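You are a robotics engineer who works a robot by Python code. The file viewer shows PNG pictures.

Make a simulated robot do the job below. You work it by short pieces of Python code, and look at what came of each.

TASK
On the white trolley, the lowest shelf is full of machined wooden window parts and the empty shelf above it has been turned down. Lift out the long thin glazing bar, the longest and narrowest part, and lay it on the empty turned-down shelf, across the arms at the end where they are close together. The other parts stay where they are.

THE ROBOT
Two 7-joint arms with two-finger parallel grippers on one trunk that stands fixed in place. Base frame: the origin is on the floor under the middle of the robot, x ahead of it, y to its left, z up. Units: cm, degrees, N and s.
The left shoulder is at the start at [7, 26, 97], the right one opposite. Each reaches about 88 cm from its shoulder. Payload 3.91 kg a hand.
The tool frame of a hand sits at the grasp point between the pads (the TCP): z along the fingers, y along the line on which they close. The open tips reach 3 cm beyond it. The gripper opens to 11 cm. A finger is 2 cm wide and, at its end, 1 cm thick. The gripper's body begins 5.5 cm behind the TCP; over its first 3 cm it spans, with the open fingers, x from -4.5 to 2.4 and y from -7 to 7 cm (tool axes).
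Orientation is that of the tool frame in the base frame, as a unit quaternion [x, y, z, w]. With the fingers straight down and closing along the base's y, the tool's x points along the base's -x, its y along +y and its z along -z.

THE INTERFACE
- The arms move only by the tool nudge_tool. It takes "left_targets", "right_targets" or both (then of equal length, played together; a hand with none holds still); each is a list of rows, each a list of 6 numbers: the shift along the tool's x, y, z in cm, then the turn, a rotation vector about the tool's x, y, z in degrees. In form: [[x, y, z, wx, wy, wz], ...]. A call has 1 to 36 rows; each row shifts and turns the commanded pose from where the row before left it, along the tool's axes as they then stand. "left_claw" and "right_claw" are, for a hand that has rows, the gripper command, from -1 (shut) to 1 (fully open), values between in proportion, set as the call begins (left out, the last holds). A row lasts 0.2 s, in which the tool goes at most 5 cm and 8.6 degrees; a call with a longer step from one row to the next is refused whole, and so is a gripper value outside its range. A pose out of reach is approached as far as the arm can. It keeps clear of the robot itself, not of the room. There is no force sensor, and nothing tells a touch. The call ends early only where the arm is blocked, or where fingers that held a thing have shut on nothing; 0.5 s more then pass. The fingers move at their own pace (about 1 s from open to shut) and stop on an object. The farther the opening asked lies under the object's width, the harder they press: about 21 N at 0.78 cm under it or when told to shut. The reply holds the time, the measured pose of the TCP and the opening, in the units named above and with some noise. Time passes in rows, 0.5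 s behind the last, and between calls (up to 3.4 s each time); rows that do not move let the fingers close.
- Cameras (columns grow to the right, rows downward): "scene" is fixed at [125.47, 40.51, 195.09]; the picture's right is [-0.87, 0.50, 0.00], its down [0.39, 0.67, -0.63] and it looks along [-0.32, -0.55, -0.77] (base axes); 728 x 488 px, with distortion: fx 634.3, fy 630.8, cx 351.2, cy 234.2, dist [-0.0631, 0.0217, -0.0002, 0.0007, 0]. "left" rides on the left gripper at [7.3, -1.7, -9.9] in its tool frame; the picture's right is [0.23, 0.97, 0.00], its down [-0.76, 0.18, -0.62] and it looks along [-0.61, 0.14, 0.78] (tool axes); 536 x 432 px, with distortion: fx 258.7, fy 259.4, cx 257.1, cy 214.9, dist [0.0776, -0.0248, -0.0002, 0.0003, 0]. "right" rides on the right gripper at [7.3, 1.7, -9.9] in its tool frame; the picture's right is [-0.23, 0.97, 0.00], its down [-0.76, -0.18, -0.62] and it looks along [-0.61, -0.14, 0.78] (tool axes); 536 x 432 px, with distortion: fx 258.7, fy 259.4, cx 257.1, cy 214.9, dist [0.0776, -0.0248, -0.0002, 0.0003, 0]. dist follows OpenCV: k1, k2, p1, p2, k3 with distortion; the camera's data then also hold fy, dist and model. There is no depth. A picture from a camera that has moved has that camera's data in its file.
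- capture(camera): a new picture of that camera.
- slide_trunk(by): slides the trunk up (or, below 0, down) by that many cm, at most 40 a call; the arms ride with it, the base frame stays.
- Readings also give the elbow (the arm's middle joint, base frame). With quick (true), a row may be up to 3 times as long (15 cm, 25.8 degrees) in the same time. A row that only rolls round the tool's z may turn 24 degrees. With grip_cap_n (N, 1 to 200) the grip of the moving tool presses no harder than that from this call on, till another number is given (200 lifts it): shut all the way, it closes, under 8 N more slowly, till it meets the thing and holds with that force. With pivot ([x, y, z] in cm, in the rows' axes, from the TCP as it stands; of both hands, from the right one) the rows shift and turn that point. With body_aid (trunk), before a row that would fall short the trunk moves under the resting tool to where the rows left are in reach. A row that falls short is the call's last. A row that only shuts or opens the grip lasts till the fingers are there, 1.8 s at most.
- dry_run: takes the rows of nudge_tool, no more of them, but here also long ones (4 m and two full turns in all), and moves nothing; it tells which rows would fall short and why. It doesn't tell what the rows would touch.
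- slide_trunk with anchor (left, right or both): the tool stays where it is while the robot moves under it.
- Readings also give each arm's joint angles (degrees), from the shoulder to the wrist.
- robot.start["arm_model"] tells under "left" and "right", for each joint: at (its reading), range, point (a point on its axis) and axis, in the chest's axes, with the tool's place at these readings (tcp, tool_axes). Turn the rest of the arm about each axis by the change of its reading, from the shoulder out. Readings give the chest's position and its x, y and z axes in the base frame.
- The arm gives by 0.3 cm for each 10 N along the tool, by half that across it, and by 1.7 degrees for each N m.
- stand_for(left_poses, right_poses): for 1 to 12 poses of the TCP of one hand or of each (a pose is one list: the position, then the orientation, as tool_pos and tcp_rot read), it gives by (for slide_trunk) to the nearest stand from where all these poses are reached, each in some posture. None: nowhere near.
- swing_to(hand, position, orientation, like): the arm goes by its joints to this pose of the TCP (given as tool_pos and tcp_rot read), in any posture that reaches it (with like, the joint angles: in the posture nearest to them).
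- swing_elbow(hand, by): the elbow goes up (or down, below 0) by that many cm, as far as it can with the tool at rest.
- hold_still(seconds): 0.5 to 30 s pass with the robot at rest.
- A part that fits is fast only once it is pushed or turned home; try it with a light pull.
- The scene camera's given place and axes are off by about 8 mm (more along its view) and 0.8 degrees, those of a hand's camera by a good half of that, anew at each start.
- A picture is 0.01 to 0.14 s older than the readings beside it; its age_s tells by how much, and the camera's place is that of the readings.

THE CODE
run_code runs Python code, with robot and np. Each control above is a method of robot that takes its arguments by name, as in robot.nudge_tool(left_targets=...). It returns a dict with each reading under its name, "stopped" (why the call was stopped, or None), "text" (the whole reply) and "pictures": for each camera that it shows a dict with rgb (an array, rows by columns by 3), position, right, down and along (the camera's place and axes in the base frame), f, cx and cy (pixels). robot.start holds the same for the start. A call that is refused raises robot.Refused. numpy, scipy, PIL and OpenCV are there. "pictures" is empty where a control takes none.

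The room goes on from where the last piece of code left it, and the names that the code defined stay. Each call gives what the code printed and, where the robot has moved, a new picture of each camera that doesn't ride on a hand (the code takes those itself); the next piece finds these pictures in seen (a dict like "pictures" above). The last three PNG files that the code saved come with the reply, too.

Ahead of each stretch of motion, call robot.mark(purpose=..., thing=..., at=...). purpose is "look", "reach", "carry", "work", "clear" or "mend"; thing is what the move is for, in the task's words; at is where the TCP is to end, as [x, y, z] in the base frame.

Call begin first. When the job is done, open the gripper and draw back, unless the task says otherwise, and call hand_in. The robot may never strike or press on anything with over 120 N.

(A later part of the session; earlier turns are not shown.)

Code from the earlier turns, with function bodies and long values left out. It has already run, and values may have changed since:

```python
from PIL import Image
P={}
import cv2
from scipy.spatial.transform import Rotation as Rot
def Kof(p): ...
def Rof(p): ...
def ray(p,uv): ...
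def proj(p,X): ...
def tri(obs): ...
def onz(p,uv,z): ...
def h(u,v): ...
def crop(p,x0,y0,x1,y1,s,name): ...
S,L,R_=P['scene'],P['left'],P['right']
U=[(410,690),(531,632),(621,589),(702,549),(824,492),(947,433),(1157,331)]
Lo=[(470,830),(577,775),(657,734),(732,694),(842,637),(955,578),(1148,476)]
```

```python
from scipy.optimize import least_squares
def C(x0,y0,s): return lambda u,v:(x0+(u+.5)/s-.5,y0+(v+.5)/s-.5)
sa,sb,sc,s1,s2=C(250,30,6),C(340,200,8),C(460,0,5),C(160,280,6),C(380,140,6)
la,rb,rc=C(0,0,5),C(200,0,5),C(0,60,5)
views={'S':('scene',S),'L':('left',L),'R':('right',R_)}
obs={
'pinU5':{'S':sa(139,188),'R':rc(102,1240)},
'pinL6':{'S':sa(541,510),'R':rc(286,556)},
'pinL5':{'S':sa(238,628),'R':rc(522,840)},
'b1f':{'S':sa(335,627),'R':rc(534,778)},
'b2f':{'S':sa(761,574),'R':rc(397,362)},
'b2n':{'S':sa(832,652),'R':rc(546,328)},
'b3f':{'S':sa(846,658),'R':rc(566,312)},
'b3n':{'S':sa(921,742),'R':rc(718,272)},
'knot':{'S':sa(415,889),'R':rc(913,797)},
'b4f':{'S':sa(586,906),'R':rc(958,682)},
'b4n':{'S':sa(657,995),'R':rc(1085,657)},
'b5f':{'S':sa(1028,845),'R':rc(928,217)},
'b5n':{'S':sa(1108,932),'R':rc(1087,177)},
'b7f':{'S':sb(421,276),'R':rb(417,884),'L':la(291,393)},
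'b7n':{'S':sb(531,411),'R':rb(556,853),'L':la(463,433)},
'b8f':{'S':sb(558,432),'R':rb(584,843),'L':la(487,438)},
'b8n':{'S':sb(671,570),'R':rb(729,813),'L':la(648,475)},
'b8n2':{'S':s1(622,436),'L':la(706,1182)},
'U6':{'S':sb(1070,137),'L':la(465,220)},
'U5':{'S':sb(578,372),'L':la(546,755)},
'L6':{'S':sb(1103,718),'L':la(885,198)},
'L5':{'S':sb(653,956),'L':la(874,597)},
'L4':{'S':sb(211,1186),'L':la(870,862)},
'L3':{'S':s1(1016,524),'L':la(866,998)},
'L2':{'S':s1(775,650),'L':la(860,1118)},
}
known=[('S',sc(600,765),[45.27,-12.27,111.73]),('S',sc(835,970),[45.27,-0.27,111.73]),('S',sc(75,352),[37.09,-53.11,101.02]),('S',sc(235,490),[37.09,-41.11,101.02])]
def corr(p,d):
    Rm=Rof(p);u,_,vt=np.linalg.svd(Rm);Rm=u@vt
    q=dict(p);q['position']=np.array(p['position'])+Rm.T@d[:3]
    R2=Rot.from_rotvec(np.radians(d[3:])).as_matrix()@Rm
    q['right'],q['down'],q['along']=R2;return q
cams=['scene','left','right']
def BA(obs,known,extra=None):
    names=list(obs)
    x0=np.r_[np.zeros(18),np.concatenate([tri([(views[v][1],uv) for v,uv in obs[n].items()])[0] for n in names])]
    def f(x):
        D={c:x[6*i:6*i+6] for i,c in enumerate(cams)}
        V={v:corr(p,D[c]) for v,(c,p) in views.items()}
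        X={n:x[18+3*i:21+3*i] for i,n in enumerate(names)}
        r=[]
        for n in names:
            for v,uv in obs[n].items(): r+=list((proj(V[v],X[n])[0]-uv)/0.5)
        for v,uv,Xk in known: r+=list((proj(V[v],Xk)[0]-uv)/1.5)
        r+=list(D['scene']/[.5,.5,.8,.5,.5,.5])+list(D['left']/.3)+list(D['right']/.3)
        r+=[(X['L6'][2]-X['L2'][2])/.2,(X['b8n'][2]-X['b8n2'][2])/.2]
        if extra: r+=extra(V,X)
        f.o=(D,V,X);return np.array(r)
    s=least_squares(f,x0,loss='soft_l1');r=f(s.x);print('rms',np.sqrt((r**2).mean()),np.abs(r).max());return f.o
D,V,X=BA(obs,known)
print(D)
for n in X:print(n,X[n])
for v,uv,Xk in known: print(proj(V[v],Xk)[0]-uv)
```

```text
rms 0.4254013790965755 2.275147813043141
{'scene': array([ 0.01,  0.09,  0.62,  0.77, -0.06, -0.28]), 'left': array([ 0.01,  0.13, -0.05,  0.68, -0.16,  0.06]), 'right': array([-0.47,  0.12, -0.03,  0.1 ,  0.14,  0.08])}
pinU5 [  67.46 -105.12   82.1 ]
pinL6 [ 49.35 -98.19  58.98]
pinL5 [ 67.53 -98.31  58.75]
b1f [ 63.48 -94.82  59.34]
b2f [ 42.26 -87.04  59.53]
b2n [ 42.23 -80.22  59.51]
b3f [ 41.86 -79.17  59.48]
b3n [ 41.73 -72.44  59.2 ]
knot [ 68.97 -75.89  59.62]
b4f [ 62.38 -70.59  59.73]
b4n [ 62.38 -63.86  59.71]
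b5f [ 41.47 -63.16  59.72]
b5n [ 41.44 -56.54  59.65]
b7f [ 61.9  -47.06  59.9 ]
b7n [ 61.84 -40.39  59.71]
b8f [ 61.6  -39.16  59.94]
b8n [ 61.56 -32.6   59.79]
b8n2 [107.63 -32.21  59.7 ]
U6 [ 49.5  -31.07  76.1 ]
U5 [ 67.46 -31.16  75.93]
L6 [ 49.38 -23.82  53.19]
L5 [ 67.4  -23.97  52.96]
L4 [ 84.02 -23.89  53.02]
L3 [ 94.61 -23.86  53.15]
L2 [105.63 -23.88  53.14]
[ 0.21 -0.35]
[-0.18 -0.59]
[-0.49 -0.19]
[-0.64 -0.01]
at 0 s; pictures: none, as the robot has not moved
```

```python
for z in [57,58,58.5,59,59.5,60]:
    print('z',z)
    print(' S far',onz(V['S'],s1(167,707),z),onz(V['S'],s2(1174,373),z),' near',onz(V['S'],s1(200,770),z),onz(V['S'],s2(1222,414),z))
    print(' L far',[onz(V['L'],la(*q),z)[:2] for q in [(660,0),(703,650),(735,1240)]],' near',[onz(V['L'],la(*q),z)[:2] for q in [(752,0),(772,650),(785,1240)]])
    print(' R far',[onz(V['R'],rb(*q),z)[:2] for q in [(793,0),(779,660),(775,1250)]],' near',[onz(V['R'],rb(*q),z)[:2] for q in [(903,0),(862,650),(832,1250)]])
print('bottom near S',onz(V['S'],s1(210,808),54.1),onz(V['S'],sb(610,832),54.1),onz(V['S'],sb(1055,600),54.1))
print('bottom near L',onz(V['L'],la(783,170),54.1),onz(V['L'],la(793,590),54.1))
print('bottom far R',onz(V['R'],rb(760,470),54.1),onz(V['R'],rb(757,860),54.1))
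print('U',[onz(V['S'],h(*a),76) for a in U]);print('L',[onz(V['S'],h(*a),53.1) for a in Lo])
print('pins',[onz(V['S'],h(*a),82.1) for a in [(196,244),(295,210),(371,184),(441,161),(546,123),(654,87),(843,23)]])
print('U5 pin base',tri([(V['S'],sa(146,272)),(V['R'],rc(185,1145))]))
print('U5 top corners',tri([(V['S'],sb(551,359)),(V['L'],la(528,745)),(V['R'],rb(897,1182))]),tri([(V['S'],sb(609,333)),(V['R'],rb(897,1145))]))
```

```text
z 57
 S far [127.65 -31.74  57.  ] [  8.05 -32.15  57.  ]  near [127.5  -28.68  57.  ] [  7.87 -28.99  57.  ]
 L far [array([ 44.55, -31.6 ]), array([ 70.71, -31.63]), array([116.12, -31.51])]  near [array([ 43.66, -28.14]), array([ 69.84, -28.19]), array([115.33, -27.99])]
 R far [array([ 33.84, -29.71]), array([ 56.2 , -29.73]), array([ 94.45, -29.83])]  near [array([ 34.72, -26.22]), array([ 56.62, -26.26]), array([ 95.19, -26.46])]
z 58
 S far [127.63 -31.22  58.  ] [  8.91 -31.62  58.  ]  near [127.49 -28.18  58.  ] [  8.72 -28.48  58.  ]
 L far [array([ 44.45, -31.25]), array([ 70.23, -31.28]), array([114.97, -31.16])]  near [array([ 43.58, -27.84]), array([ 69.37, -27.89]), array([114.19, -27.69])]
 R far [array([ 33.77, -29.99]), array([ 55.74, -30.01]), array([ 93.31, -30.11])]  near [array([ 34.63, -26.57]), array([ 56.15, -26.6 ]), array([ 94.05, -26.8 ])]
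z 58.5
 S far [127.62 -30.96  58.5 ] [  9.33 -31.36  58.5 ]  near [127.48 -27.93  58.5 ] [  9.15 -28.23  58.5 ]
 L far [array([ 44.4 , -31.08]), array([ 69.98, -31.11]), array([114.39, -30.99])]  near [array([ 43.54, -27.69]), array([ 69.13, -27.74]), array([113.61, -27.54])]
 R far [array([ 33.73, -30.13]), array([ 55.51, -30.15]), array([ 92.75, -30.25])]  near [array([ 34.59, -26.74]), array([ 55.91, -26.77]), array([ 93.47, -26.97])]
z 59
 S far [127.62 -30.7   59.  ] [  9.76 -31.1   59.  ]  near [127.47 -27.68  59.  ] [  9.58 -27.98  59.  ]
 L far [array([ 44.35, -30.9 ]), array([ 69.74, -30.93]), array([113.81, -30.82])]  near [array([ 43.5 , -27.54]), array([ 68.9 , -27.59]), array([113.04, -27.39])]
 R far [array([ 33.7 , -30.27]), array([ 55.28, -30.29]), array([ 92.18, -30.39])]  near [array([ 34.55, -26.91]), array([ 55.68, -26.95]), array([ 92.9 , -27.14])]
z 59.5
 S far [127.61 -30.44  59.5 ] [ 10.18 -30.83  59.5 ]  near [127.46 -27.43  59.5 ] [ 10.   -27.73  59.5 ]
 L far [array([ 44.31, -30.73]), array([ 69.5 , -30.76]), array([113.24, -30.64])]  near [array([ 43.46, -27.39]), array([ 68.66, -27.44]), array([112.47, -27.24])]
 R far [array([ 33.66, -30.41]), array([ 55.05, -30.43]), array([ 91.61, -30.53])]  near [array([ 34.5 , -27.08]), array([ 55.44, -27.12]), array([ 92.33, -27.3 ])]
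z 60
 S far [127.6  -30.17  60.  ] [ 10.61 -30.57  60.  ]  near [127.46 -27.18  60.  ] [ 10.43 -27.48  60.  ]
 L far [array([ 44.26, -30.55]), array([ 69.26, -30.58]), array([112.66, -30.47])]  near [array([ 43.42, -27.24]), array([ 68.43, -27.29]), array([111.9, -27.1])]
 R far [array([ 33.63, -30.55]), array([ 54.81, -30.57]), array([ 91.05, -30.67])]  near [array([ 34.46, -27.25]), array([ 55.21, -27.29]), array([ 91.75, -27.47])]
bottom near S [127.8  -28.47  54.1 ] [ 66.43 -28.01  54.1 ] [ 48.31 -28.1   54.1 ]
bottom near L [ 49.33 -27.94  54.1 ] [ 67.62 -27.9   54.1 ]
bottom far R [ 49.02 -29.82  54.1 ] [ 68.   -29.89  54.1 ]
U [array([119.74, -31.19,  76.  ]), array([105.58, -31.24,  76.  ]), array([ 94.5 , -31.25,  76.  ]), array([ 83.98, -31.41,  76.  ]), array([ 67.45, -31.26,  76.  ]), array([ 49.36, -31.27,  76.  ]), array([ 14.56, -31.44,  76.  ])]
L [array([119.67, -24.15,  53.1 ]), array([105.66, -24.12,  53.1 ]), array([ 94.72, -24.06,  53.1 ]), array([ 83.94, -24.17,  53.1 ]), array([ 67.41, -24.11,  53.1 ]), array([ 49.22, -24.06,  53.1 ]), array([ 14.68, -24.05,  53.1 ])]
pins [array([ 119.62, -105.12,   82.1 ]), array([ 105.75, -104.96,   82.1 ]), array([  94.7 , -104.85,   82.1 ]), array([  84.25, -104.58,   82.1 ]), array([  67.52, -104.99,   82.1 ]), array([  49.6 , -104.82,   82.1 ]), array([  15.16, -104.97,   82.1 ])]
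U5 pin base (array([  67.66, -105.  ,   77.31]), [0.08, 0.08])
U5 top corners (array([ 67.84, -31.4 ,  76.9 ]), [0.47, 1.08, 0.86]) (array([ 66.58, -31.15,  77.36]), [0.05, 0.05])
at 0 s; pictures: none, as the robot has not moved
```

```python
AM=robot.start['arm_model']
def FK(hand,q,cz=97.03):
    m=AM[hand];Rm=np.eye(3);t=np.array([0,0,cz]);pts=[];axs=[]
    for i in range(7):
        p=np.array(m['point'][i]);a=np.array(m['axis'][i]);a=a/np.linalg.norm(a)
        pts.append(Rm@p+t);axs.append(Rm@a)
        Ri=Rot.from_rotvec(a*np.radians(q[i]-m['at'][i])).as_matrix()
        t=t+Rm@(p-Ri@p);Rm=Rm@Ri
    return np.array(pts),np.array(axs),Rm@np.array(m['tcp'])+t,Rm@np.array(m['tool_axes']).T
def circ(c,a,r,n=24):
    u=np.cross(a,[.3,.5,.81]);u/=np.linalg.norm(u);v=np.cross(a,u)
    th=np.linspace(0,2*np.pi,n+1);return c+r*(np.outer(np.cos(th),u)+np.outer(np.sin(th),v))
def boxl(t,Rm,lo,hi):
    out=[]
    for ax in range(3):
        o=[i for i in range(3) if i!=ax]
        for a in (lo,hi):
            for b in (lo,hi):
                p=np.zeros((2,3));p[:,o[0]]=a[o[0]];p[:,o[1]]=b[o[1]];p[0,ax]=lo[ax];p[1,ax]=hi[ax]
                out.append(np.linspace(p[0],p[1],12)@Rm.T+t)
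    return out
def overlay(p,lines,x0,y0,x1,y1,s,name,gamma=1):
    im=np.array(Image.fromarray((255*(p['rgb'][y0:y1,x0:x1]/255.)**gamma).astype(np.uint8)).resize(((x1-x0)*s,(y1-y0)*s),Image.BICUBIC))
    for l in lines:
        l=np.array(l);Xc=(l-p['position'])@Rof(p).T
        l=l[(Xc[:,2]>.5)&(np.hypot(Xc[:,0],Xc[:,1])<1.5*Xc[:,2])]
        if len(l)<2: continue
        uv=(proj(p,l)-[x0,y0]+.5)*s-.5
        cv2.polylines(im,[np.round(uv).astype(np.int32)],False,(0,255,0),1,cv2.LINE_AA)
    Image.fromarray(im).save(name)
lines=[]
for hand in ['left','right']:
    pts,axs,t,Rm=FK(hand,robot.start[hand+'_joint angles'])
    for i,r,hl in [(4,4,4.5),(5,4,4.5)]:
        for s_ in(-1,1):lines.append(circ(pts[i]+s_*hl*axs[i],axs[i],r))
        lines.append([pts[i]-hl*axs[i],pts[i]+hl*axs[i]])
    lines.append(circ(t-12*Rm[:,2],Rm[:,2],3.5))
    lines+=boxl(t,Rm,[-2.4,-6,-10.5],[2.4,6,-5.5])
overlay(V['S'],lines,460,0,728,220,5,'a.png',.6)
overlay(V['S'],[],560,70,680,210,9,'b.png',.6)
pts,axs,t,Rm=FK('right',robot.start['right_joint angles'])
t=np.array(robot.start['right_tool_pos'])
lines=boxl(t,Rm,[-1,5.5,0],[1,6.5,3])+boxl(t,Rm,[-1,-6.5,0],[1,-5.5,3])
overlay(V['R'],lines,60,110,536,310,3,'c.png',.7)
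```

```text
at 0 s; pictures: a.png, b.png, c.png
```

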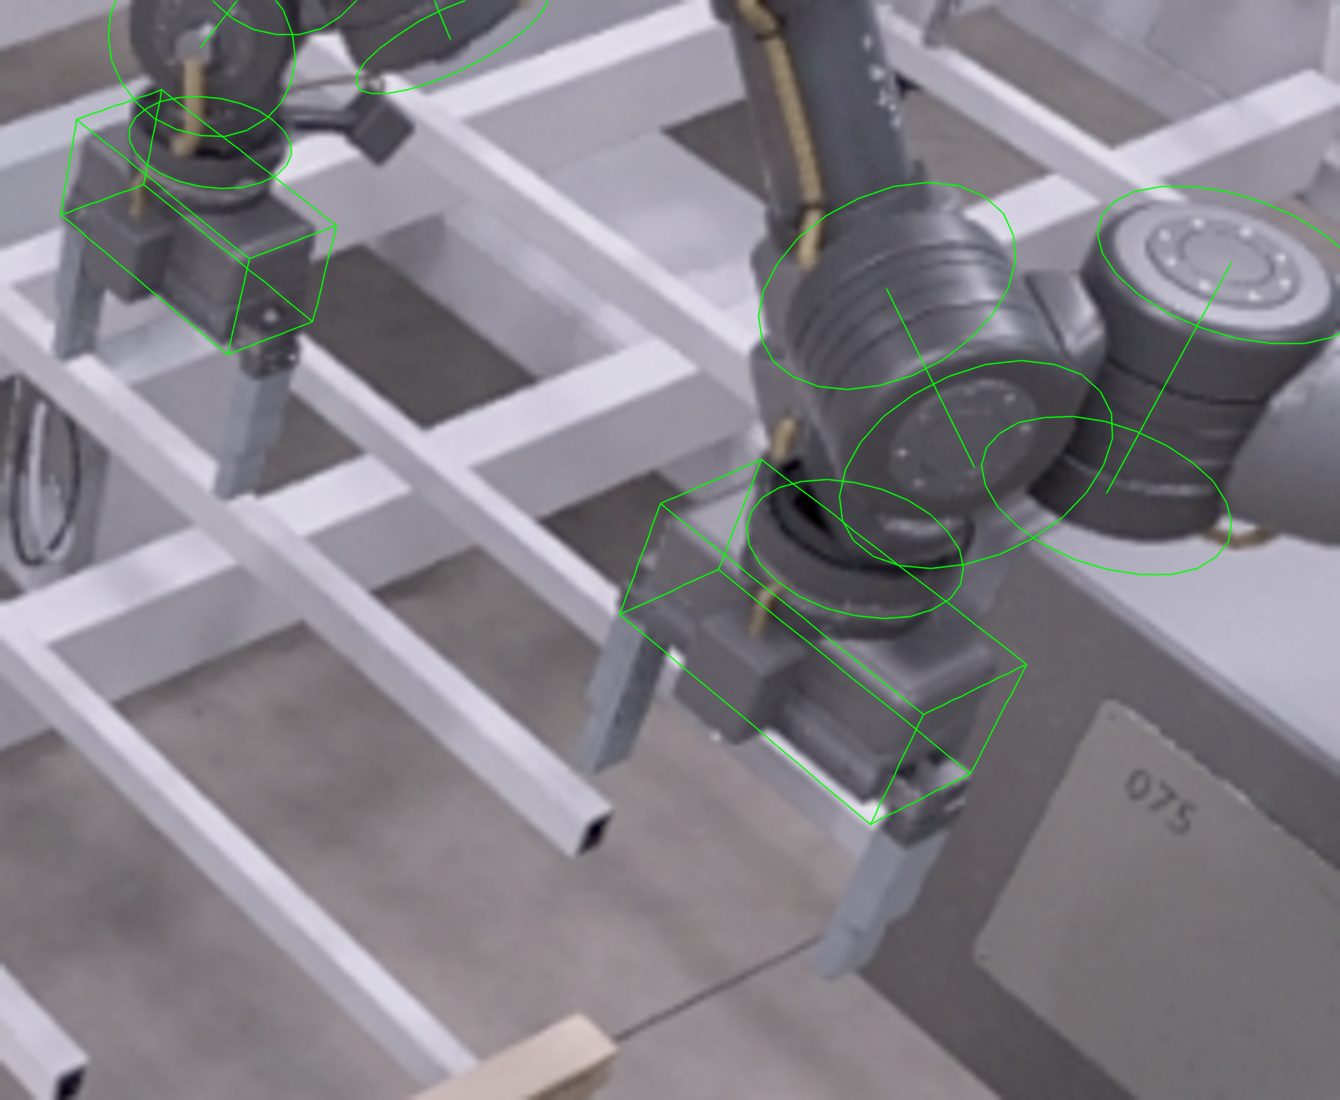

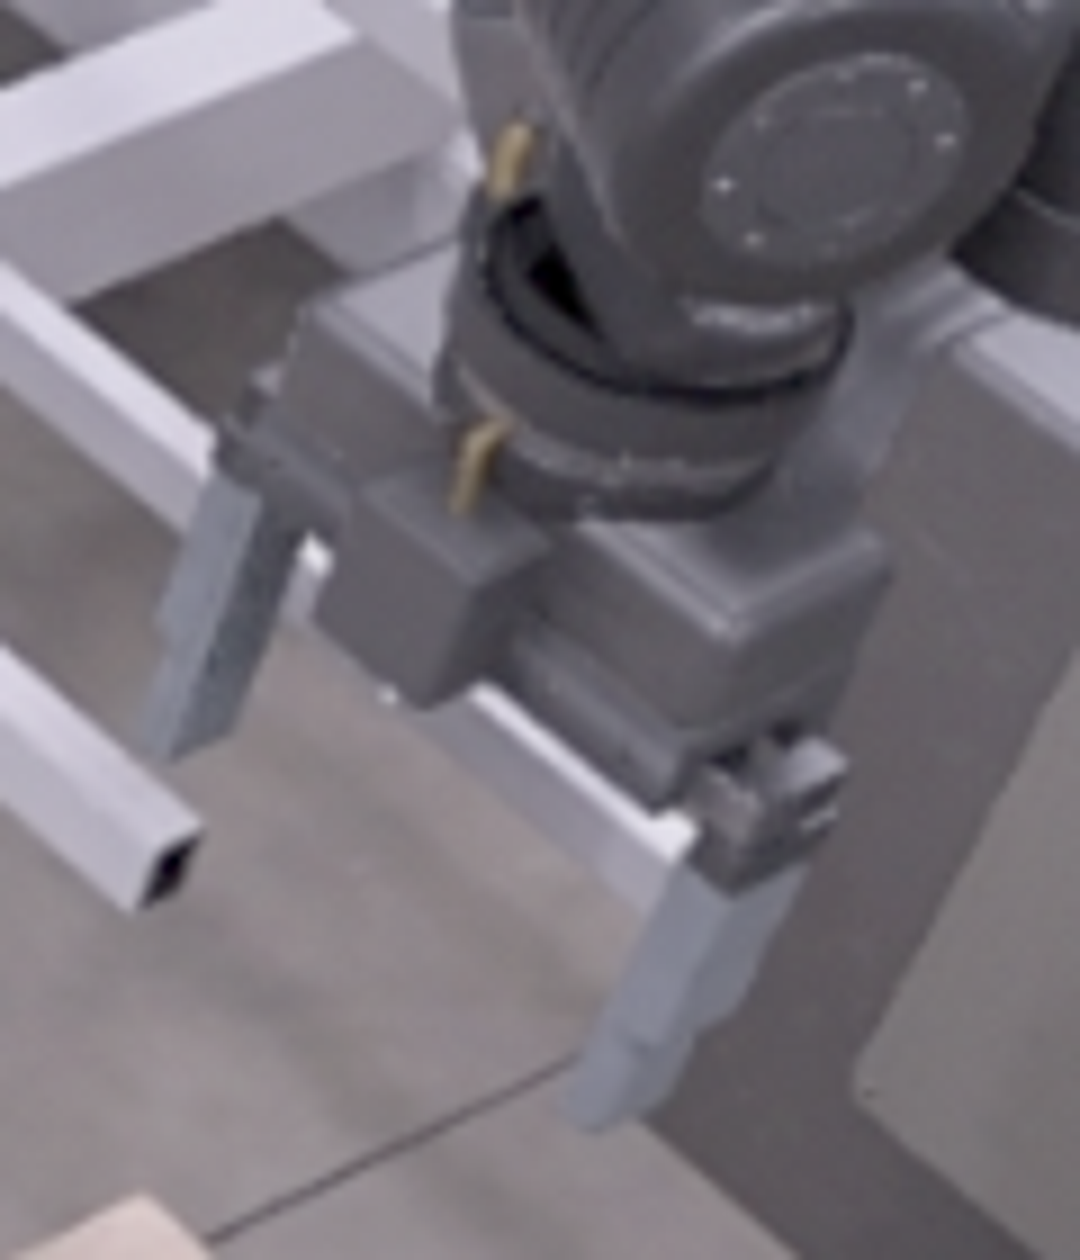

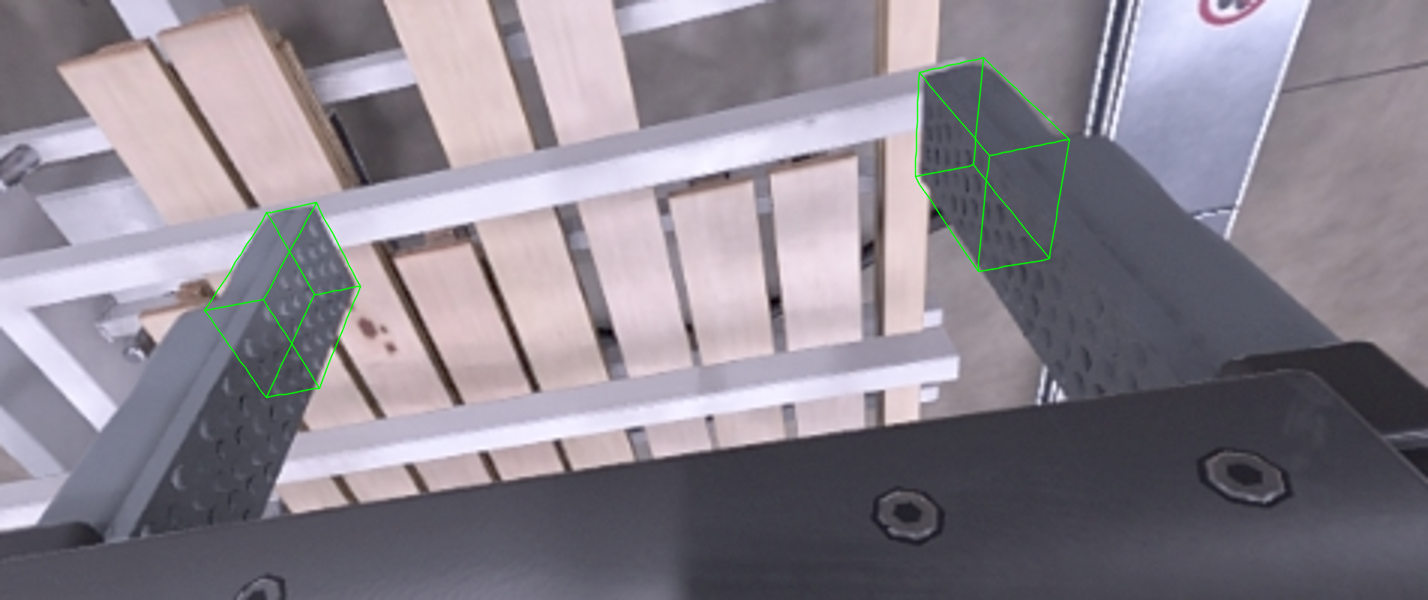

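```python
RNG=np.array(AM['right']['range'])
q0=np.array(robot.start['right_joint angles'])
Rdown=np.diag([-1.,1,-1])
def Rlean(th,ph=0): return Rot.from_euler('x',-ph,degrees=True).as_matrix()@Rot.from_euler('y',-th,degrees=True).as_matrix()@Rdown
print(Rlean(28)[:,2])
def IK(pos,Rm,qi,cz,w=1e-3):
    def f(q):
        _,_,t,Rq=FK('right',q,cz)
        return np.r_[t-pos,np.degrees(Rot.from_matrix(Rq@Rm.T).as_rotvec())*.5,w*(q-qi)]
    s=least_squares(f,np.clip(qi,RNG[:,0]+.01,RNG[:,1]-.01),bounds=(RNG[:,0],RNG[:,1]),max_nfev=60)
    return s.x,np.linalg.norm(s.fun[:6])
UX=[119.7,105.6,94.5,84,67.45,49.45,14.6,-25]
def dbox(Pn,lo,hi): 
    d=np.maximum(np.array(lo)-Pn,Pn-np.array(hi));return np.linalg.norm(np.maximum(d,0),axis=1)+np.minimum(d.max(1),0)
def dU(Pn): return np.min([dbox(Pn,[x-1.1,-108,74.9],[x+1.1,-31.1,77.2]) for x in UX],axis=0)
def cyl(c,a,r,hl): return np.concatenate([circ(c+a*s,a,rr,16) for s in np.linspace(-hl,hl,7) for rr in (r,r*.5)])
def grid(lo,hi):
    return np.array(np.meshgrid(*[np.linspace(a,b,max(2,int((b-a)/1.2)+1)) for a,b in zip(lo,hi)])).reshape(3,-1).T
HB=np.concatenate([grid([-2.4,-5.7,-10.7],[2.4,5.7,-5.5]),grid([-4.5,-2,-9.5],[-2.4,2,-5.5])]);HC=grid([3,-.5,-13.5],[9.8,4,-8.7])
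def parts(q,cz):
    pts,axs,t,Rm=FK('right',q,cz)
    return {'body':(HB@Rm.T+t,0),'cam':(HC@Rm.T+t,0),'fl':(cyl(t-13.5*Rm[:,2],Rm[:,2],3.6,3),0),'j6':(cyl(pts[5],axs[5],3.7,4.7),0),'j5':(cyl(pts[4],axs[4],3.7,4.7),0),
      'fore':(np.linspace(pts[3],pts[4],20),4.2),'upper':(np.linspace(pts[1],pts[3],20),5.5)},pts
def clear(q,cz):
    pr,pts=parts(q,cz);return {k:round(float(dU(v).min()-r),1) for k,(v,r) in pr.items()},pts[3]
G=np.array([68,-28.9,59.3])
rng=np.random.default_rng(0)
for cz in [97,107,115]:
  for th in [22,27,32]:
    print('cz',cz,'th',th)
    for qi in [q0,[60,100,0,40,-20,20,90],[90,30,-60,40,0,20,90],[70,10,0,40,0,60,0],[90,20,60,40,0,-20,0]]:
        q,e=IK(G,Rlean(th),np.array(qi,float),cz)
        if e<.1: print('  ',q.round(0),*clear(q,cz))
```

```text
[ 0.47  0.   -0.88]
cz 97 th 22
   [ 61.  28. -54.  65. -73. -41. 106.] {'body': 4.8, 'cam': 7.7, 'fl': 1.3, 'j6': 0.7, 'j5': 2.7, 'fore': 0.9, 'upper': 5.8} [ 37.99 -41.82  81.82]
   [ 77.  31. -91.  70. -60. -21. 123.] {'body': 4.8, 'cam': 7.7, 'fl': 1.3, 'j6': 1.4, 'j5': 4.2, 'fore': 4.8, 'upper': 9.1} [ 39.99 -43.08  89.2 ]
   [ 35.   1.   4.  78.  -2. -91.  -2.] {'body': 4.8, 'cam': 7.7, 'fl': 1.3, 'j6': 1.9, 'j5': 0.1, 'fore': -0.9, 'upper': 2.1} [ 31.21 -26.85  67.78]
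   [ 35.   1.   6.  78. -11. -91.   5.] {'body': 4.8, 'cam': 7.7, 'fl': 1.3, 'j6': 1.4, 'j5': -0.6, 'fore': -1.6, 'upper': 2.0} [ 31.28 -27.13  67.84]
cz 97 th 27
   [ 57.  31. -52.  71. -68. -44. 104.] {'body': 5.1, 'cam': 8.5, 'fl': 2.5, 'j6': 1.4, 'j5': 3.7, 'fore': -0.2, 'upper': 6.8} [ 36.48 -43.15  80.33]
   [ 75.  34. -89.  75. -56. -26. 122.] {'body': 5.1, 'cam': 8.5, 'fl': 2.5, 'j6': 2.3, 'j5': 4.7, 'fore': 3.5, 'upper': 9.0} [ 38.91 -44.61  88.27]
   [ 32.   1.   5.  81.  -3. -87.  -2.] {'body': 5.1, 'cam': 8.5, 'fl': 2.5, 'j6': 3.4, 'j5': -0.5, 'fore': -0.8, 'upper': 1.4} [ 29.85 -26.67  66.69]
   [ 32.   1.   6.  81.  -9. -87.   3.] {'body': 5.1, 'cam': 8.5, 'fl': 2.5, 'j6': 3.0, 'j5': -0.4, 'fore': -1.3, 'upper': 1.3} [ 29.88 -27.02  66.73]
cz 97 th 32
   [ 53.  32. -50.  77. -62. -47. 101.] {'body': 5.2, 'cam': 9.2, 'fl': 3.7, 'j6': 1.8, 'j5': 2.6, 'fore': -1.5, 'upper': 6.3} [ 34.86 -44.27  78.81]
   [ 72.  36. -88.  79. -51. -32. 120.] {'body': 5.2, 'cam': 9.2, 'fl': 3.7, 'j6': 1.8, 'j5': 3.1, 'fore': 2.0, 'upper': 9.0} [ 37.75 -45.94  87.13]
   [ 30.   0.   5.  84.  -5. -82.  -1.] {'body': 5.2, 'cam': 9.2, 'fl': 3.7, 'j6': 3.6, 'j5': -0.3, 'fore': -0.7, 'upper': 0.8} [ 28.48 -26.6   65.7 ]
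   [ 30.   1.   6.  84.  -7. -82.   1.] {'body': 5.2, 'cam': 9.2, 'fl': 3.7, 'j6': 3.7, 'j5': -0.3, 'fore': -0.9, 'upper': 0.7} [ 28.48 -26.79  65.71]
cz 107 th 22
   [ 52.  24. -52.  54. -54. -41.  87.] {'body': 4.8, 'cam': 7.7, 'fl': 1.3, 'j6': 0.2, 'j5': 4.0, 'fore': 2.3, 'upper': 10.0} [ 36.05 -39.41  86.57]
   [ 65.  27. -88.  56. -49. -22. 110.] {'body': 4.8, 'cam': 7.7, 'fl': 1.3, 'j6': 0.8, 'j5': 4.6, 'fore': 5.4, 'upper': 12.4} [ 39.04 -40.21  92.44]
   [ 32.   2.   3.  64.  -7. -74.   3.] {'body': 4.8, 'cam': 7.7, 'fl': 1.3, 'j6': 1.5, 'j5': -0.0, 'fore': -2.3, 'upper': 6.1} [ 29.83 -27.78  76.72]
   [ 32.   0.   4.  64.   1. -74.  -6.] {'body': 4.8, 'cam': 7.7, 'fl': 1.3, 'j6': 2.0, 'j5': 0.3, 'fore': -1.1, 'upper': 6.5} [ 29.86 -26.54  76.7 ]
cz 107 th 27
   [ 48.  27. -52.  61. -48. -42.  85.] {'body': 5.1, 'cam': 8.5, 'fl': 2.5, 'j6': 1.4, 'j5': 3.2, 'fore': 0.8, 'upper': 10.7} [ 34.35 -40.87  85.29]
   [ 63.  30. -87.  62. -43. -27. 109.] {'body': 5.1, 'cam': 8.5, 'fl': 2.5, 'j6': 1.5, 'j5': 4.9, 'fore': 3.8, 'upper': 12.3} [ 37.79 -41.95  91.55]
   [ 30.   4.   2.  67. -10. -69.   7.] {'body': 5.1, 'cam': 8.5, 'fl': 2.5, 'j6': 2.8, 'j5': -0.4, 'fore': -2.9, 'upper': 4.6} [ 28.35 -28.47  75.71]
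   [ 30.  -1.   6.  67.   4. -70. -10.] {'body': 5.1, 'cam': 8.5, 'fl': 2.5, 'j6': 3.6, 'j5': 0.2, 'fore': -0.7, 'upper': 5.5} [ 28.44 -25.7   75.67]
cz 107 th 32
   [ 45.  29. -52.  66. -40. -43.  82.] {'body': 5.2, 'cam': 9.2, 'fl': 3.7, 'j6': 1.7, 'j5': 1.0, 'fore': -0.9, 'upper': 11.0} [ 32.71 -42.04  84.14]
   [ 60.  32. -85.  67. -37. -31. 106.] {'body': 5.2, 'cam': 9.2, 'fl': 3.7, 'j6': 1.9, 'j5': 2.7, 'fore': 1.9, 'upper': 12.4} [ 36.49 -43.34  90.54]
   [ 27.   4.   2.  70.  -9. -65.   7.] {'body': 5.2, 'cam': 9.2, 'fl': 3.7, 'j6': 3.9, 'j5': -0.6, 'fore': -2.8, 'upper': 3.3} [ 26.89 -28.5   74.77]
   [ 27.  -3.   9.  70.   6. -65. -14.] {'body': 5.2, 'cam': 9.2, 'fl': 3.7, 'j6': 2.9, 'j5': 0.0, 'fore': -0.2, 'upper': 5.1} [ 27.17 -24.45  74.87]
cz 115 th 22
   [ 49.  17. -52.  36. -38. -33.  70.] {'body': 4.8, 'cam': 7.7, 'fl': 1.3, 'j6': 0.5, 'j5': 3.3, 'fore': 3.3, 'upper': 13.9} [ 35.9  -34.98  92.09]
   [ 58.  18. -85.  35. -39. -16.  97.] {'body': 4.8, 'cam': 7.7, 'fl': 1.3, 'j6': 0.0, 'j5': 5.6, 'fore': 5.5, 'upper': 15.3} [ 38.32 -34.86  95.46]
   [ 35.   5.  -3.  44. -10. -57.   9.] {'body': 4.8, 'cam': 7.7, 'fl': 1.3, 'j6': 1.1, 'j5': -0.8, 'fore': -1.7, 'upper': 12.1} [ 31.17 -29.01  85.88]
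   [ 36.  -4.  14.  44.  13. -56. -24.] {'body': 4.8, 'cam': 7.7, 'fl': 1.3, 'j6': 2.2, 'j5': 2.3, 'fore': 1.4, 'upper': 13.8} [ 31.74 -24.17  86.26]
cz 115 th 27
   [ 45.  20. -54.  44. -33. -34.  71.] {'body': 5.1, 'cam': 8.5, 'fl': 2.5, 'j6': 1.5, 'j5': 1.3, 'fore': 1.5, 'upper': 14.1} [ 34.1  -36.82  90.73]
   [ 55.  22. -85.  44. -33. -21.  97.] {'body': 5.1, 'cam': 8.5, 'fl': 2.5, 'j6': 1.4, 'j5': 4.5, 'fore': 3.7, 'upper': 15.3} [ 36.99 -37.31  94.65]
   [ 32.   5.  -2.  49.  -8. -53.   9.] {'body': 5.1, 'cam': 8.5, 'fl': 2.5, 'j6': 2.7, 'j5': -0.5, 'fore': -2.7, 'upper': 10.1} [ 29.45 -29.    84.53]
   [ 33.  -5.  17.  48.  11. -52. -25.] {'body': 5.1, 'cam': 8.5, 'fl': 2.5, 'j6': 3.6, 'j5': 1.5, 'fore': 0.9, 'upper': 12.4} [ 30.15 -23.43  85.02]
cz 115 th 32
   [ 42.  22. -55.  49. -26. -34.  70.] {'body': 5.2, 'cam': 9.2, 'fl': 3.7, 'j6': 2.1, 'j5': -0.5, 'fore': -0.4, 'upper': 14.6} [ 32.47 -38.06  89.57]
   [ 53.  25. -84.  49. -26. -25.  96.] {'body': 5.2, 'cam': 9.2, 'fl': 3.7, 'j6': 1.8, 'j5': 2.2, 'fore': 1.6, 'upper': 15.4} [ 35.68 -38.94  93.76]
   [ 29.   5.  -2.  52.  -7. -48.   8.] {'body': 5.2, 'cam': 9.2, 'fl': 3.7, 'j6': 3.9, 'j5': -0.5, 'fore': -2.8, 'upper': 8.3} [ 27.92 -29.01  83.47]
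   [ 31.  -7.  20.  52.   9. -48. -27.] {'body': 5.2, 'cam': 9.2, 'fl': 3.7, 'j6': 2.2, 'j5': 1.0, 'fore': 0.6, 'upper': 11.3} [ 28.77 -22.68  84.08]
at 0 s; pictures: none, as the robot has not moved
```

```python
def IK3(pos,Rm,j3,qi,cz):
    def f(q):
        _,_,t,Rq=FK('right',q,cz)
        return np.r_[t-pos,np.degrees(Rot.from_matrix(Rq@Rm.T).as_rotvec())*.5,(q[2]-j3)*.1]
    s=least_squares(f,np.clip(qi,RNG[:,0]+.01,RNG[:,1]-.01),bounds=(RNG[:,0],RNG[:,1]),max_nfev=60)
    return s.x,np.linalg.norm(s.fun)
for cz in [97,107]:
  for th in [27,31]:
    print('cz',cz,'th',th)
    for seq in [[0,-30,-60,-90,-105,-120,-135,-145],[0,15,30,45,60,90,120,135,145]]:
        q=np.array([32,1,5,75,-3,-80,0.])
        for j3 in seq:
            q,e=IK3(G,Rlean(th),j3,q,cz)
            if e<.1 and (j3<-60 or j3>15): print('  ',q.round(0),*clear(q,cz))
r=robot.dry_run(right_targets=[[-20,25,5,0,0,0]])
print({k:v for k,v in r.items() if k!='pictures'})
```

```text
cz 97 th 27
cz 97 th 31
cz 107 th 27
   [ 64.  29. -90.  62. -42. -25. 111.] {'body': 5.1, 'cam': 8.5, 'fl': 2.5, 'j6': 1.5, 'j5': 4.9, 'fore': 4.0, 'upper': 12.6} [ 38.12 -41.89  92.16]
   [  71.   28. -105.   63.  -38.  -20.  121.] {'body': 5.1, 'cam': 8.5, 'fl': 2.5, 'j6': 2.3, 'j5': 4.8, 'fore': 4.6, 'upper': 14.2} [ 39.54 -41.28  94.82]
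   [  77.   26. -120.   64.  -32.  -15.  131.] {'body': 5.1, 'cam': 8.5, 'fl': 2.5, 'j6': 2.8, 'j5': 4.4, 'fore': 4.9, 'upper': 16.0} [ 40.93 -40.05  97.39]
   [  82.   22. -135.   65.  -26.  -10.  141.] {'body': 5.1, 'cam': 8.5, 'fl': 2.5, 'j6': 3.2, 'j5': 3.8, 'fore': 4.9, 'upper': 17.9} [ 42.24 -38.12  99.78]
   [  85.   19. -145.   66.  -20.   -8.  149.] {'body': 5.1, 'cam': 8.5, 'fl': 2.5, 'j6': 3.4, 'j5': 3.4, 'fore': 4.8, 'upper': 19.1} [ 43.04 -36.42 101.18]
   [ 39. -16.  30.  63.  40. -59. -64.] {'body': 5.1, 'cam': 8.5, 'fl': 2.5, 'j6': 1.8, 'j5': 5.0, 'fore': 4.9, 'upper': 12.5} [ 32.29 -17.31  80.05]
   [ 45. -20.  45.  61.  46. -51. -81.] {'body': 5.1, 'cam': 8.5, 'fl': 2.5, 'j6': 1.5, 'j5': 5.8, 'fore': 5.9, 'upper': 15.3} [ 34.39 -15.18  83.04]
   [ 52. -22.  60.  61.  48. -43. -94.] {'body': 5.1, 'cam': 8.5, 'fl': 2.5, 'j6': 1.4, 'j5': 5.9, 'fore': 6.5, 'upper': 17.2} [ 36.23 -14.01  85.95]
   [  77.  -20.  120.   64.   35.  -17. -136.] {'body': 5.1, 'cam': 8.5, 'fl': 2.5, 'j6': 1.4, 'j5': 4.2, 'fore': 5.9, 'upper': 20.4} [ 42.23 -15.83  97.14]
   [  82.  -16.  135.   65.   29.  -12. -147.] {'body': 5.1, 'cam': 8.5, 'fl': 2.5, 'j6': 1.5, 'j5': 3.9, 'fore': 5.5, 'upper': 21.0} [ 43.37 -17.96  99.64]
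   [  85.  -12.  145.   66.   24.   -9. -155.] {'body': 5.1, 'cam': 8.5, 'fl': 2.5, 'j6': 1.8, 'j5': 3.7, 'fore': 5.2, 'upper': 21.3} [ 43.99 -19.79 101.11]
cz 107 th 31
   [ 63.  31. -90.  66. -37. -29. 110.] {'body': 5.1, 'cam': 9.0, 'fl': 3.5, 'j6': 2.1, 'j5': 3.2, 'fore': 2.5, 'upper': 12.7} [ 37.22 -43.02  91.57]
   [  70.   30. -105.   67.  -33.  -24.  120.] {'body': 5.1, 'cam': 9.0, 'fl': 3.5, 'j6': 2.1, 'j5': 3.2, 'fore': 3.2, 'upper': 14.1} [ 38.83 -42.37  94.35]
   [  76.   27. -120.   67.  -28.  -20.  130.] {'body': 5.1, 'cam': 9.0, 'fl': 3.5, 'j6': 2.1, 'j5': 3.1, 'fore': 3.5, 'upper': 15.9} [ 40.4  -41.04  97.04]
   [  81.   23. -135.   68.  -22.  -16.  141.] {'body': 5.1, 'cam': 9.0, 'fl': 3.5, 'j6': 2.0, 'j5': 2.7, 'fore': 3.5, 'upper': 17.7} [ 41.89 -38.97  99.53]
   [  84.   20. -145.   69.  -18.  -14.  148.] {'body': 5.1, 'cam': 9.0, 'fl': 3.5, 'j6': 2.3, 'j5': 2.3, 'fore': 3.6, 'upper': 18.9} [ 42.79 -37.14 101.  ]
   [ 36. -16.  30.  67.  33. -59. -59.] {'body': 5.1, 'cam': 9.0, 'fl': 3.5, 'j6': 2.1, 'j5': 3.8, 'fore': 4.1, 'upper': 11.6} [ 30.67 -16.95  78.73]
   [ 42. -21.  45.  65.  39. -52. -77.] {'body': 5.1, 'cam': 9.0, 'fl': 3.5, 'j6': 2.1, 'j5': 4.3, 'fore': 5.0, 'upper': 14.7} [ 32.95 -14.39  81.84]
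   [  76.  -21.  120.   67.   32.  -22. -135.] {'body': 5.1, 'cam': 9.0, 'fl': 3.5, 'j6': 2.5, 'j5': 3.2, 'fore': 4.9, 'upper': 20.8} [ 41.83 -14.86  96.78]
   [  82.  -17.  135.   68.   26.  -18. -147.] {'body': 5.1, 'cam': 9.0, 'fl': 3.5, 'j6': 2.7, 'j5': 2.9, 'fore': 4.5, 'upper': 21.2} [ 43.14 -17.17  99.41]
   [  85.  -13.  145.   68.   21.  -16. -154.] {'body': 5.1, 'cam': 9.0, 'fl': 3.5, 'j6': 3.0, 'j5': 2.7, 'fore': 4.3, 'upper': 21.4} [ 43.85 -19.16 100.94]
{'stopped': None, 'text': 'right hand would fall short: row 1 (row 1: joint 2, 5 at its end (1 is at the shoulder); short by 16.0 cm and 0.0 degrees; another posture of the arm reaches the last pose; with body_aid the robot looks for a place from which the rows are in reach)', 'right hand would fall short': 'row 1 (row 1: joint 2, 5 at its end (1 is at the shoulder); short by 16.0 cm and 0.0 degrees; another posture of the arm reaches the last pose; with body_aid the robot looks for a place from which the rows are in reach)'}
at 0 s; pictures: scene
```

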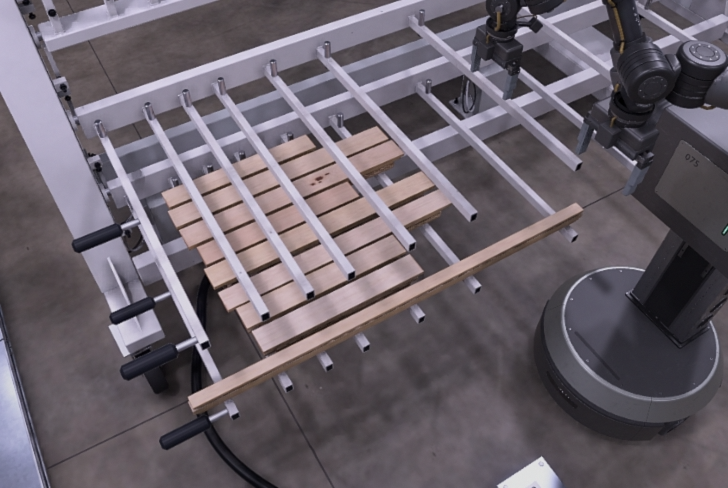

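```python
def avg(c,n=6):
    ps=[robot.capture(camera=c)['pictures'][c] for _ in range(n)]
    p=dict(ps[0]);p['rgb']=np.mean([q['rgb'] for q in ps],axis=0).round().astype(np.uint8)
    for k in ['position','right','down','along']: p[k]=np.mean([q[k] for q in ps],axis=0)
    return p
S0,L0,R0=avg('scene'),avg('left'),avg('right')
print(R0['position'],R_['position'],L0['position'],L['position'])
def tile(ims,name):
    H=max(i.height for i in ims);W=sum(i.width for i in ims);o=Image.new('RGB',(W,H));x=0
    for i in ims:o.paste(i,(x,0));x+=i.width
    o.save(name)
def cr(p,x0,y0,x1,y1,s): return Image.fromarray(p['rgb'][y0:y1,x0:x1]).resize(((x1-x0)*s,(y1-y0)*s),Image.BICUBIC)
tile([cr(S0,180,375,240,425,12),cr(S0,535,195,595,245,12)],'a.png')
tile([cr(R0,340,50,390,110,14),cr(L0,128,0,178,60,14)],'b.png')
for cz in [97,103]:
  for th in [26,28,30]:
    for j3 in [-105,-120,-135]:
        q,e=IK3(G,Rlean(th),j3,np.array([85,26,-120,70,-40,-15,135.]),cz)
        print(cz,th,round(e,2),q.round(0),*clear(q,cz))
```

```text
[ 29.92 -45.28 113.85] [ 29.92 -45.28 113.85] [ 38.01  -7.94 124.55] [ 38.01  -7.94 124.55]
97 26 0.0 [  82.   32. -105.   75.  -50.  -19.  130.] {'body': 5.0, 'cam': 8.4, 'fl': 2.3, 'j6': 2.5, 'j5': 4.9, 'fore': 4.7, 'upper': 11.2} [ 40.13 -43.76  91.74]
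97 26 0.0 [  89.   30. -120.   77.  -43.  -14.  138.] {'body': 5.0, 'cam': 8.4, 'fl': 2.3, 'j6': 3.0, 'j5': 4.5, 'fore': 5.2, 'upper': 13.7} [ 41.14 -42.48  94.95]
97 26 0.0 [  95.   26. -135.   78.  -34.   -9.  146.] {'body': 5.0, 'cam': 8.4, 'fl': 2.3, 'j6': 3.2, 'j5': 3.9, 'fore': 5.2, 'upper': 14.6} [ 42.14 -40.34  98.02]
97 28 0.0 [  82.   33. -105.   77.  -48.  -21.  130.] {'body': 5.1, 'cam': 8.6, 'fl': 2.8, 'j6': 2.9, 'j5': 4.3, 'fore': 4.2, 'upper': 11.2} [ 39.81 -44.3   91.54]
97 28 0.0 [  89.   31. -120.   79.  -41.  -16.  138.] {'body': 5.1, 'cam': 8.6, 'fl': 2.8, 'j6': 2.9, 'j5': 3.8, 'fore': 4.6, 'upper': 13.6} [ 40.89 -42.97  94.8 ]
97 28 0.0 [  95.   26. -135.   80.  -33.  -12.  146.] {'body': 5.1, 'cam': 8.6, 'fl': 2.8, 'j6': 3.0, 'j5': 3.3, 'fore': 4.6, 'upper': 14.6} [ 41.96 -40.77  97.92]
97 30 0.0 [  81.   34. -105.   79.  -47.  -24.  130.] {'body': 5.1, 'cam': 8.9, 'fl': 3.3, 'j6': 2.3, 'j5': 3.6, 'fore': 3.6, 'upper': 11.2} [ 39.48 -44.8   91.3 ]
97 30 0.0 [  89.   31. -120.   80.  -40.  -19.  137.] {'body': 5.1, 'cam': 8.9, 'fl': 3.3, 'j6': 2.3, 'j5': 3.2, 'fore': 4.0, 'upper': 13.5} [ 40.64 -43.44  94.61]
97 30 0.0 [  95.   27. -135.   81.  -31.  -15.  146.] {'body': 5.1, 'cam': 8.9, 'fl': 3.3, 'j6': 2.5, 'j5': 2.8, 'fore': 4.0, 'upper': 14.6} [ 41.79 -41.18  97.79]
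103 26 0.0 [  76.   30. -105.   68.  -44.  -19.  125.] {'body': 5.0, 'cam': 8.4, 'fl': 2.3, 'j6': 2.3, 'j5': 5.1, 'fore': 4.9, 'upper': 13.0} [ 39.96 -42.37  93.67]
103 26 0.0 [  82.   28. -120.   70.  -37.  -14.  134.] {'body': 5.0, 'cam': 8.4, 'fl': 2.3, 'j6': 2.7, 'j5': 4.6, 'fore': 5.3, 'upper': 15.1} [ 41.22 -41.1   96.52]
103 26 0.0 [  87.   23. -135.   71.  -30.  -10.  143.] {'body': 5.0, 'cam': 8.4, 'fl': 2.3, 'j6': 3.1, 'j5': 4.0, 'fore': 5.3, 'upper': 17.3} [ 42.44 -39.07  99.21]
103 28 0.0 [  75.   31. -105.   70.  -42.  -22.  125.] {'body': 5.1, 'cam': 8.6, 'fl': 2.8, 'j6': 2.6, 'j5': 4.4, 'fore': 4.3, 'upper': 13.0} [ 39.61 -42.93  93.46]
103 28 0.0 [  81.   28. -120.   71.  -35.  -17.  134.] {'body': 5.1, 'cam': 8.6, 'fl': 2.8, 'j6': 2.8, 'j5': 4.0, 'fore': 4.6, 'upper': 15.0} [ 40.96 -41.61  96.37]
103 28 0.0 [  87.   24. -135.   73.  -28.  -13.  143.] {'body': 5.1, 'cam': 8.6, 'fl': 2.8, 'j6': 3.0, 'j5': 3.5, 'fore': 4.6, 'upper': 17.2} [ 42.26 -39.51  99.11]
103 30 0.0 [  74.   32. -105.   72.  -39.  -24.  124.] {'body': 5.1, 'cam': 8.9, 'fl': 3.3, 'j6': 2.3, 'j5': 3.6, 'fore': 3.6, 'upper': 12.9} [ 39.27 -43.45  93.23]
103 30 0.0 [  81.   29. -120.   73.  -34.  -19.  133.] {'body': 5.1, 'cam': 8.9, 'fl': 3.3, 'j6': 2.3, 'j5': 3.4, 'fore': 4.0, 'upper': 15.0} [ 40.7  -42.1   96.19]
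103 30 0.0 [  87.   25. -135.   74.  -27.  -15.  143.] {'body': 5.1, 'cam': 8.9, 'fl': 3.3, 'j6': 2.4, 'j5': 2.9, 'fore': 4.0, 'upper': 17.2} [ 42.08 -39.93  98.98]
at 0 s; pictures: a.png, b.png
```

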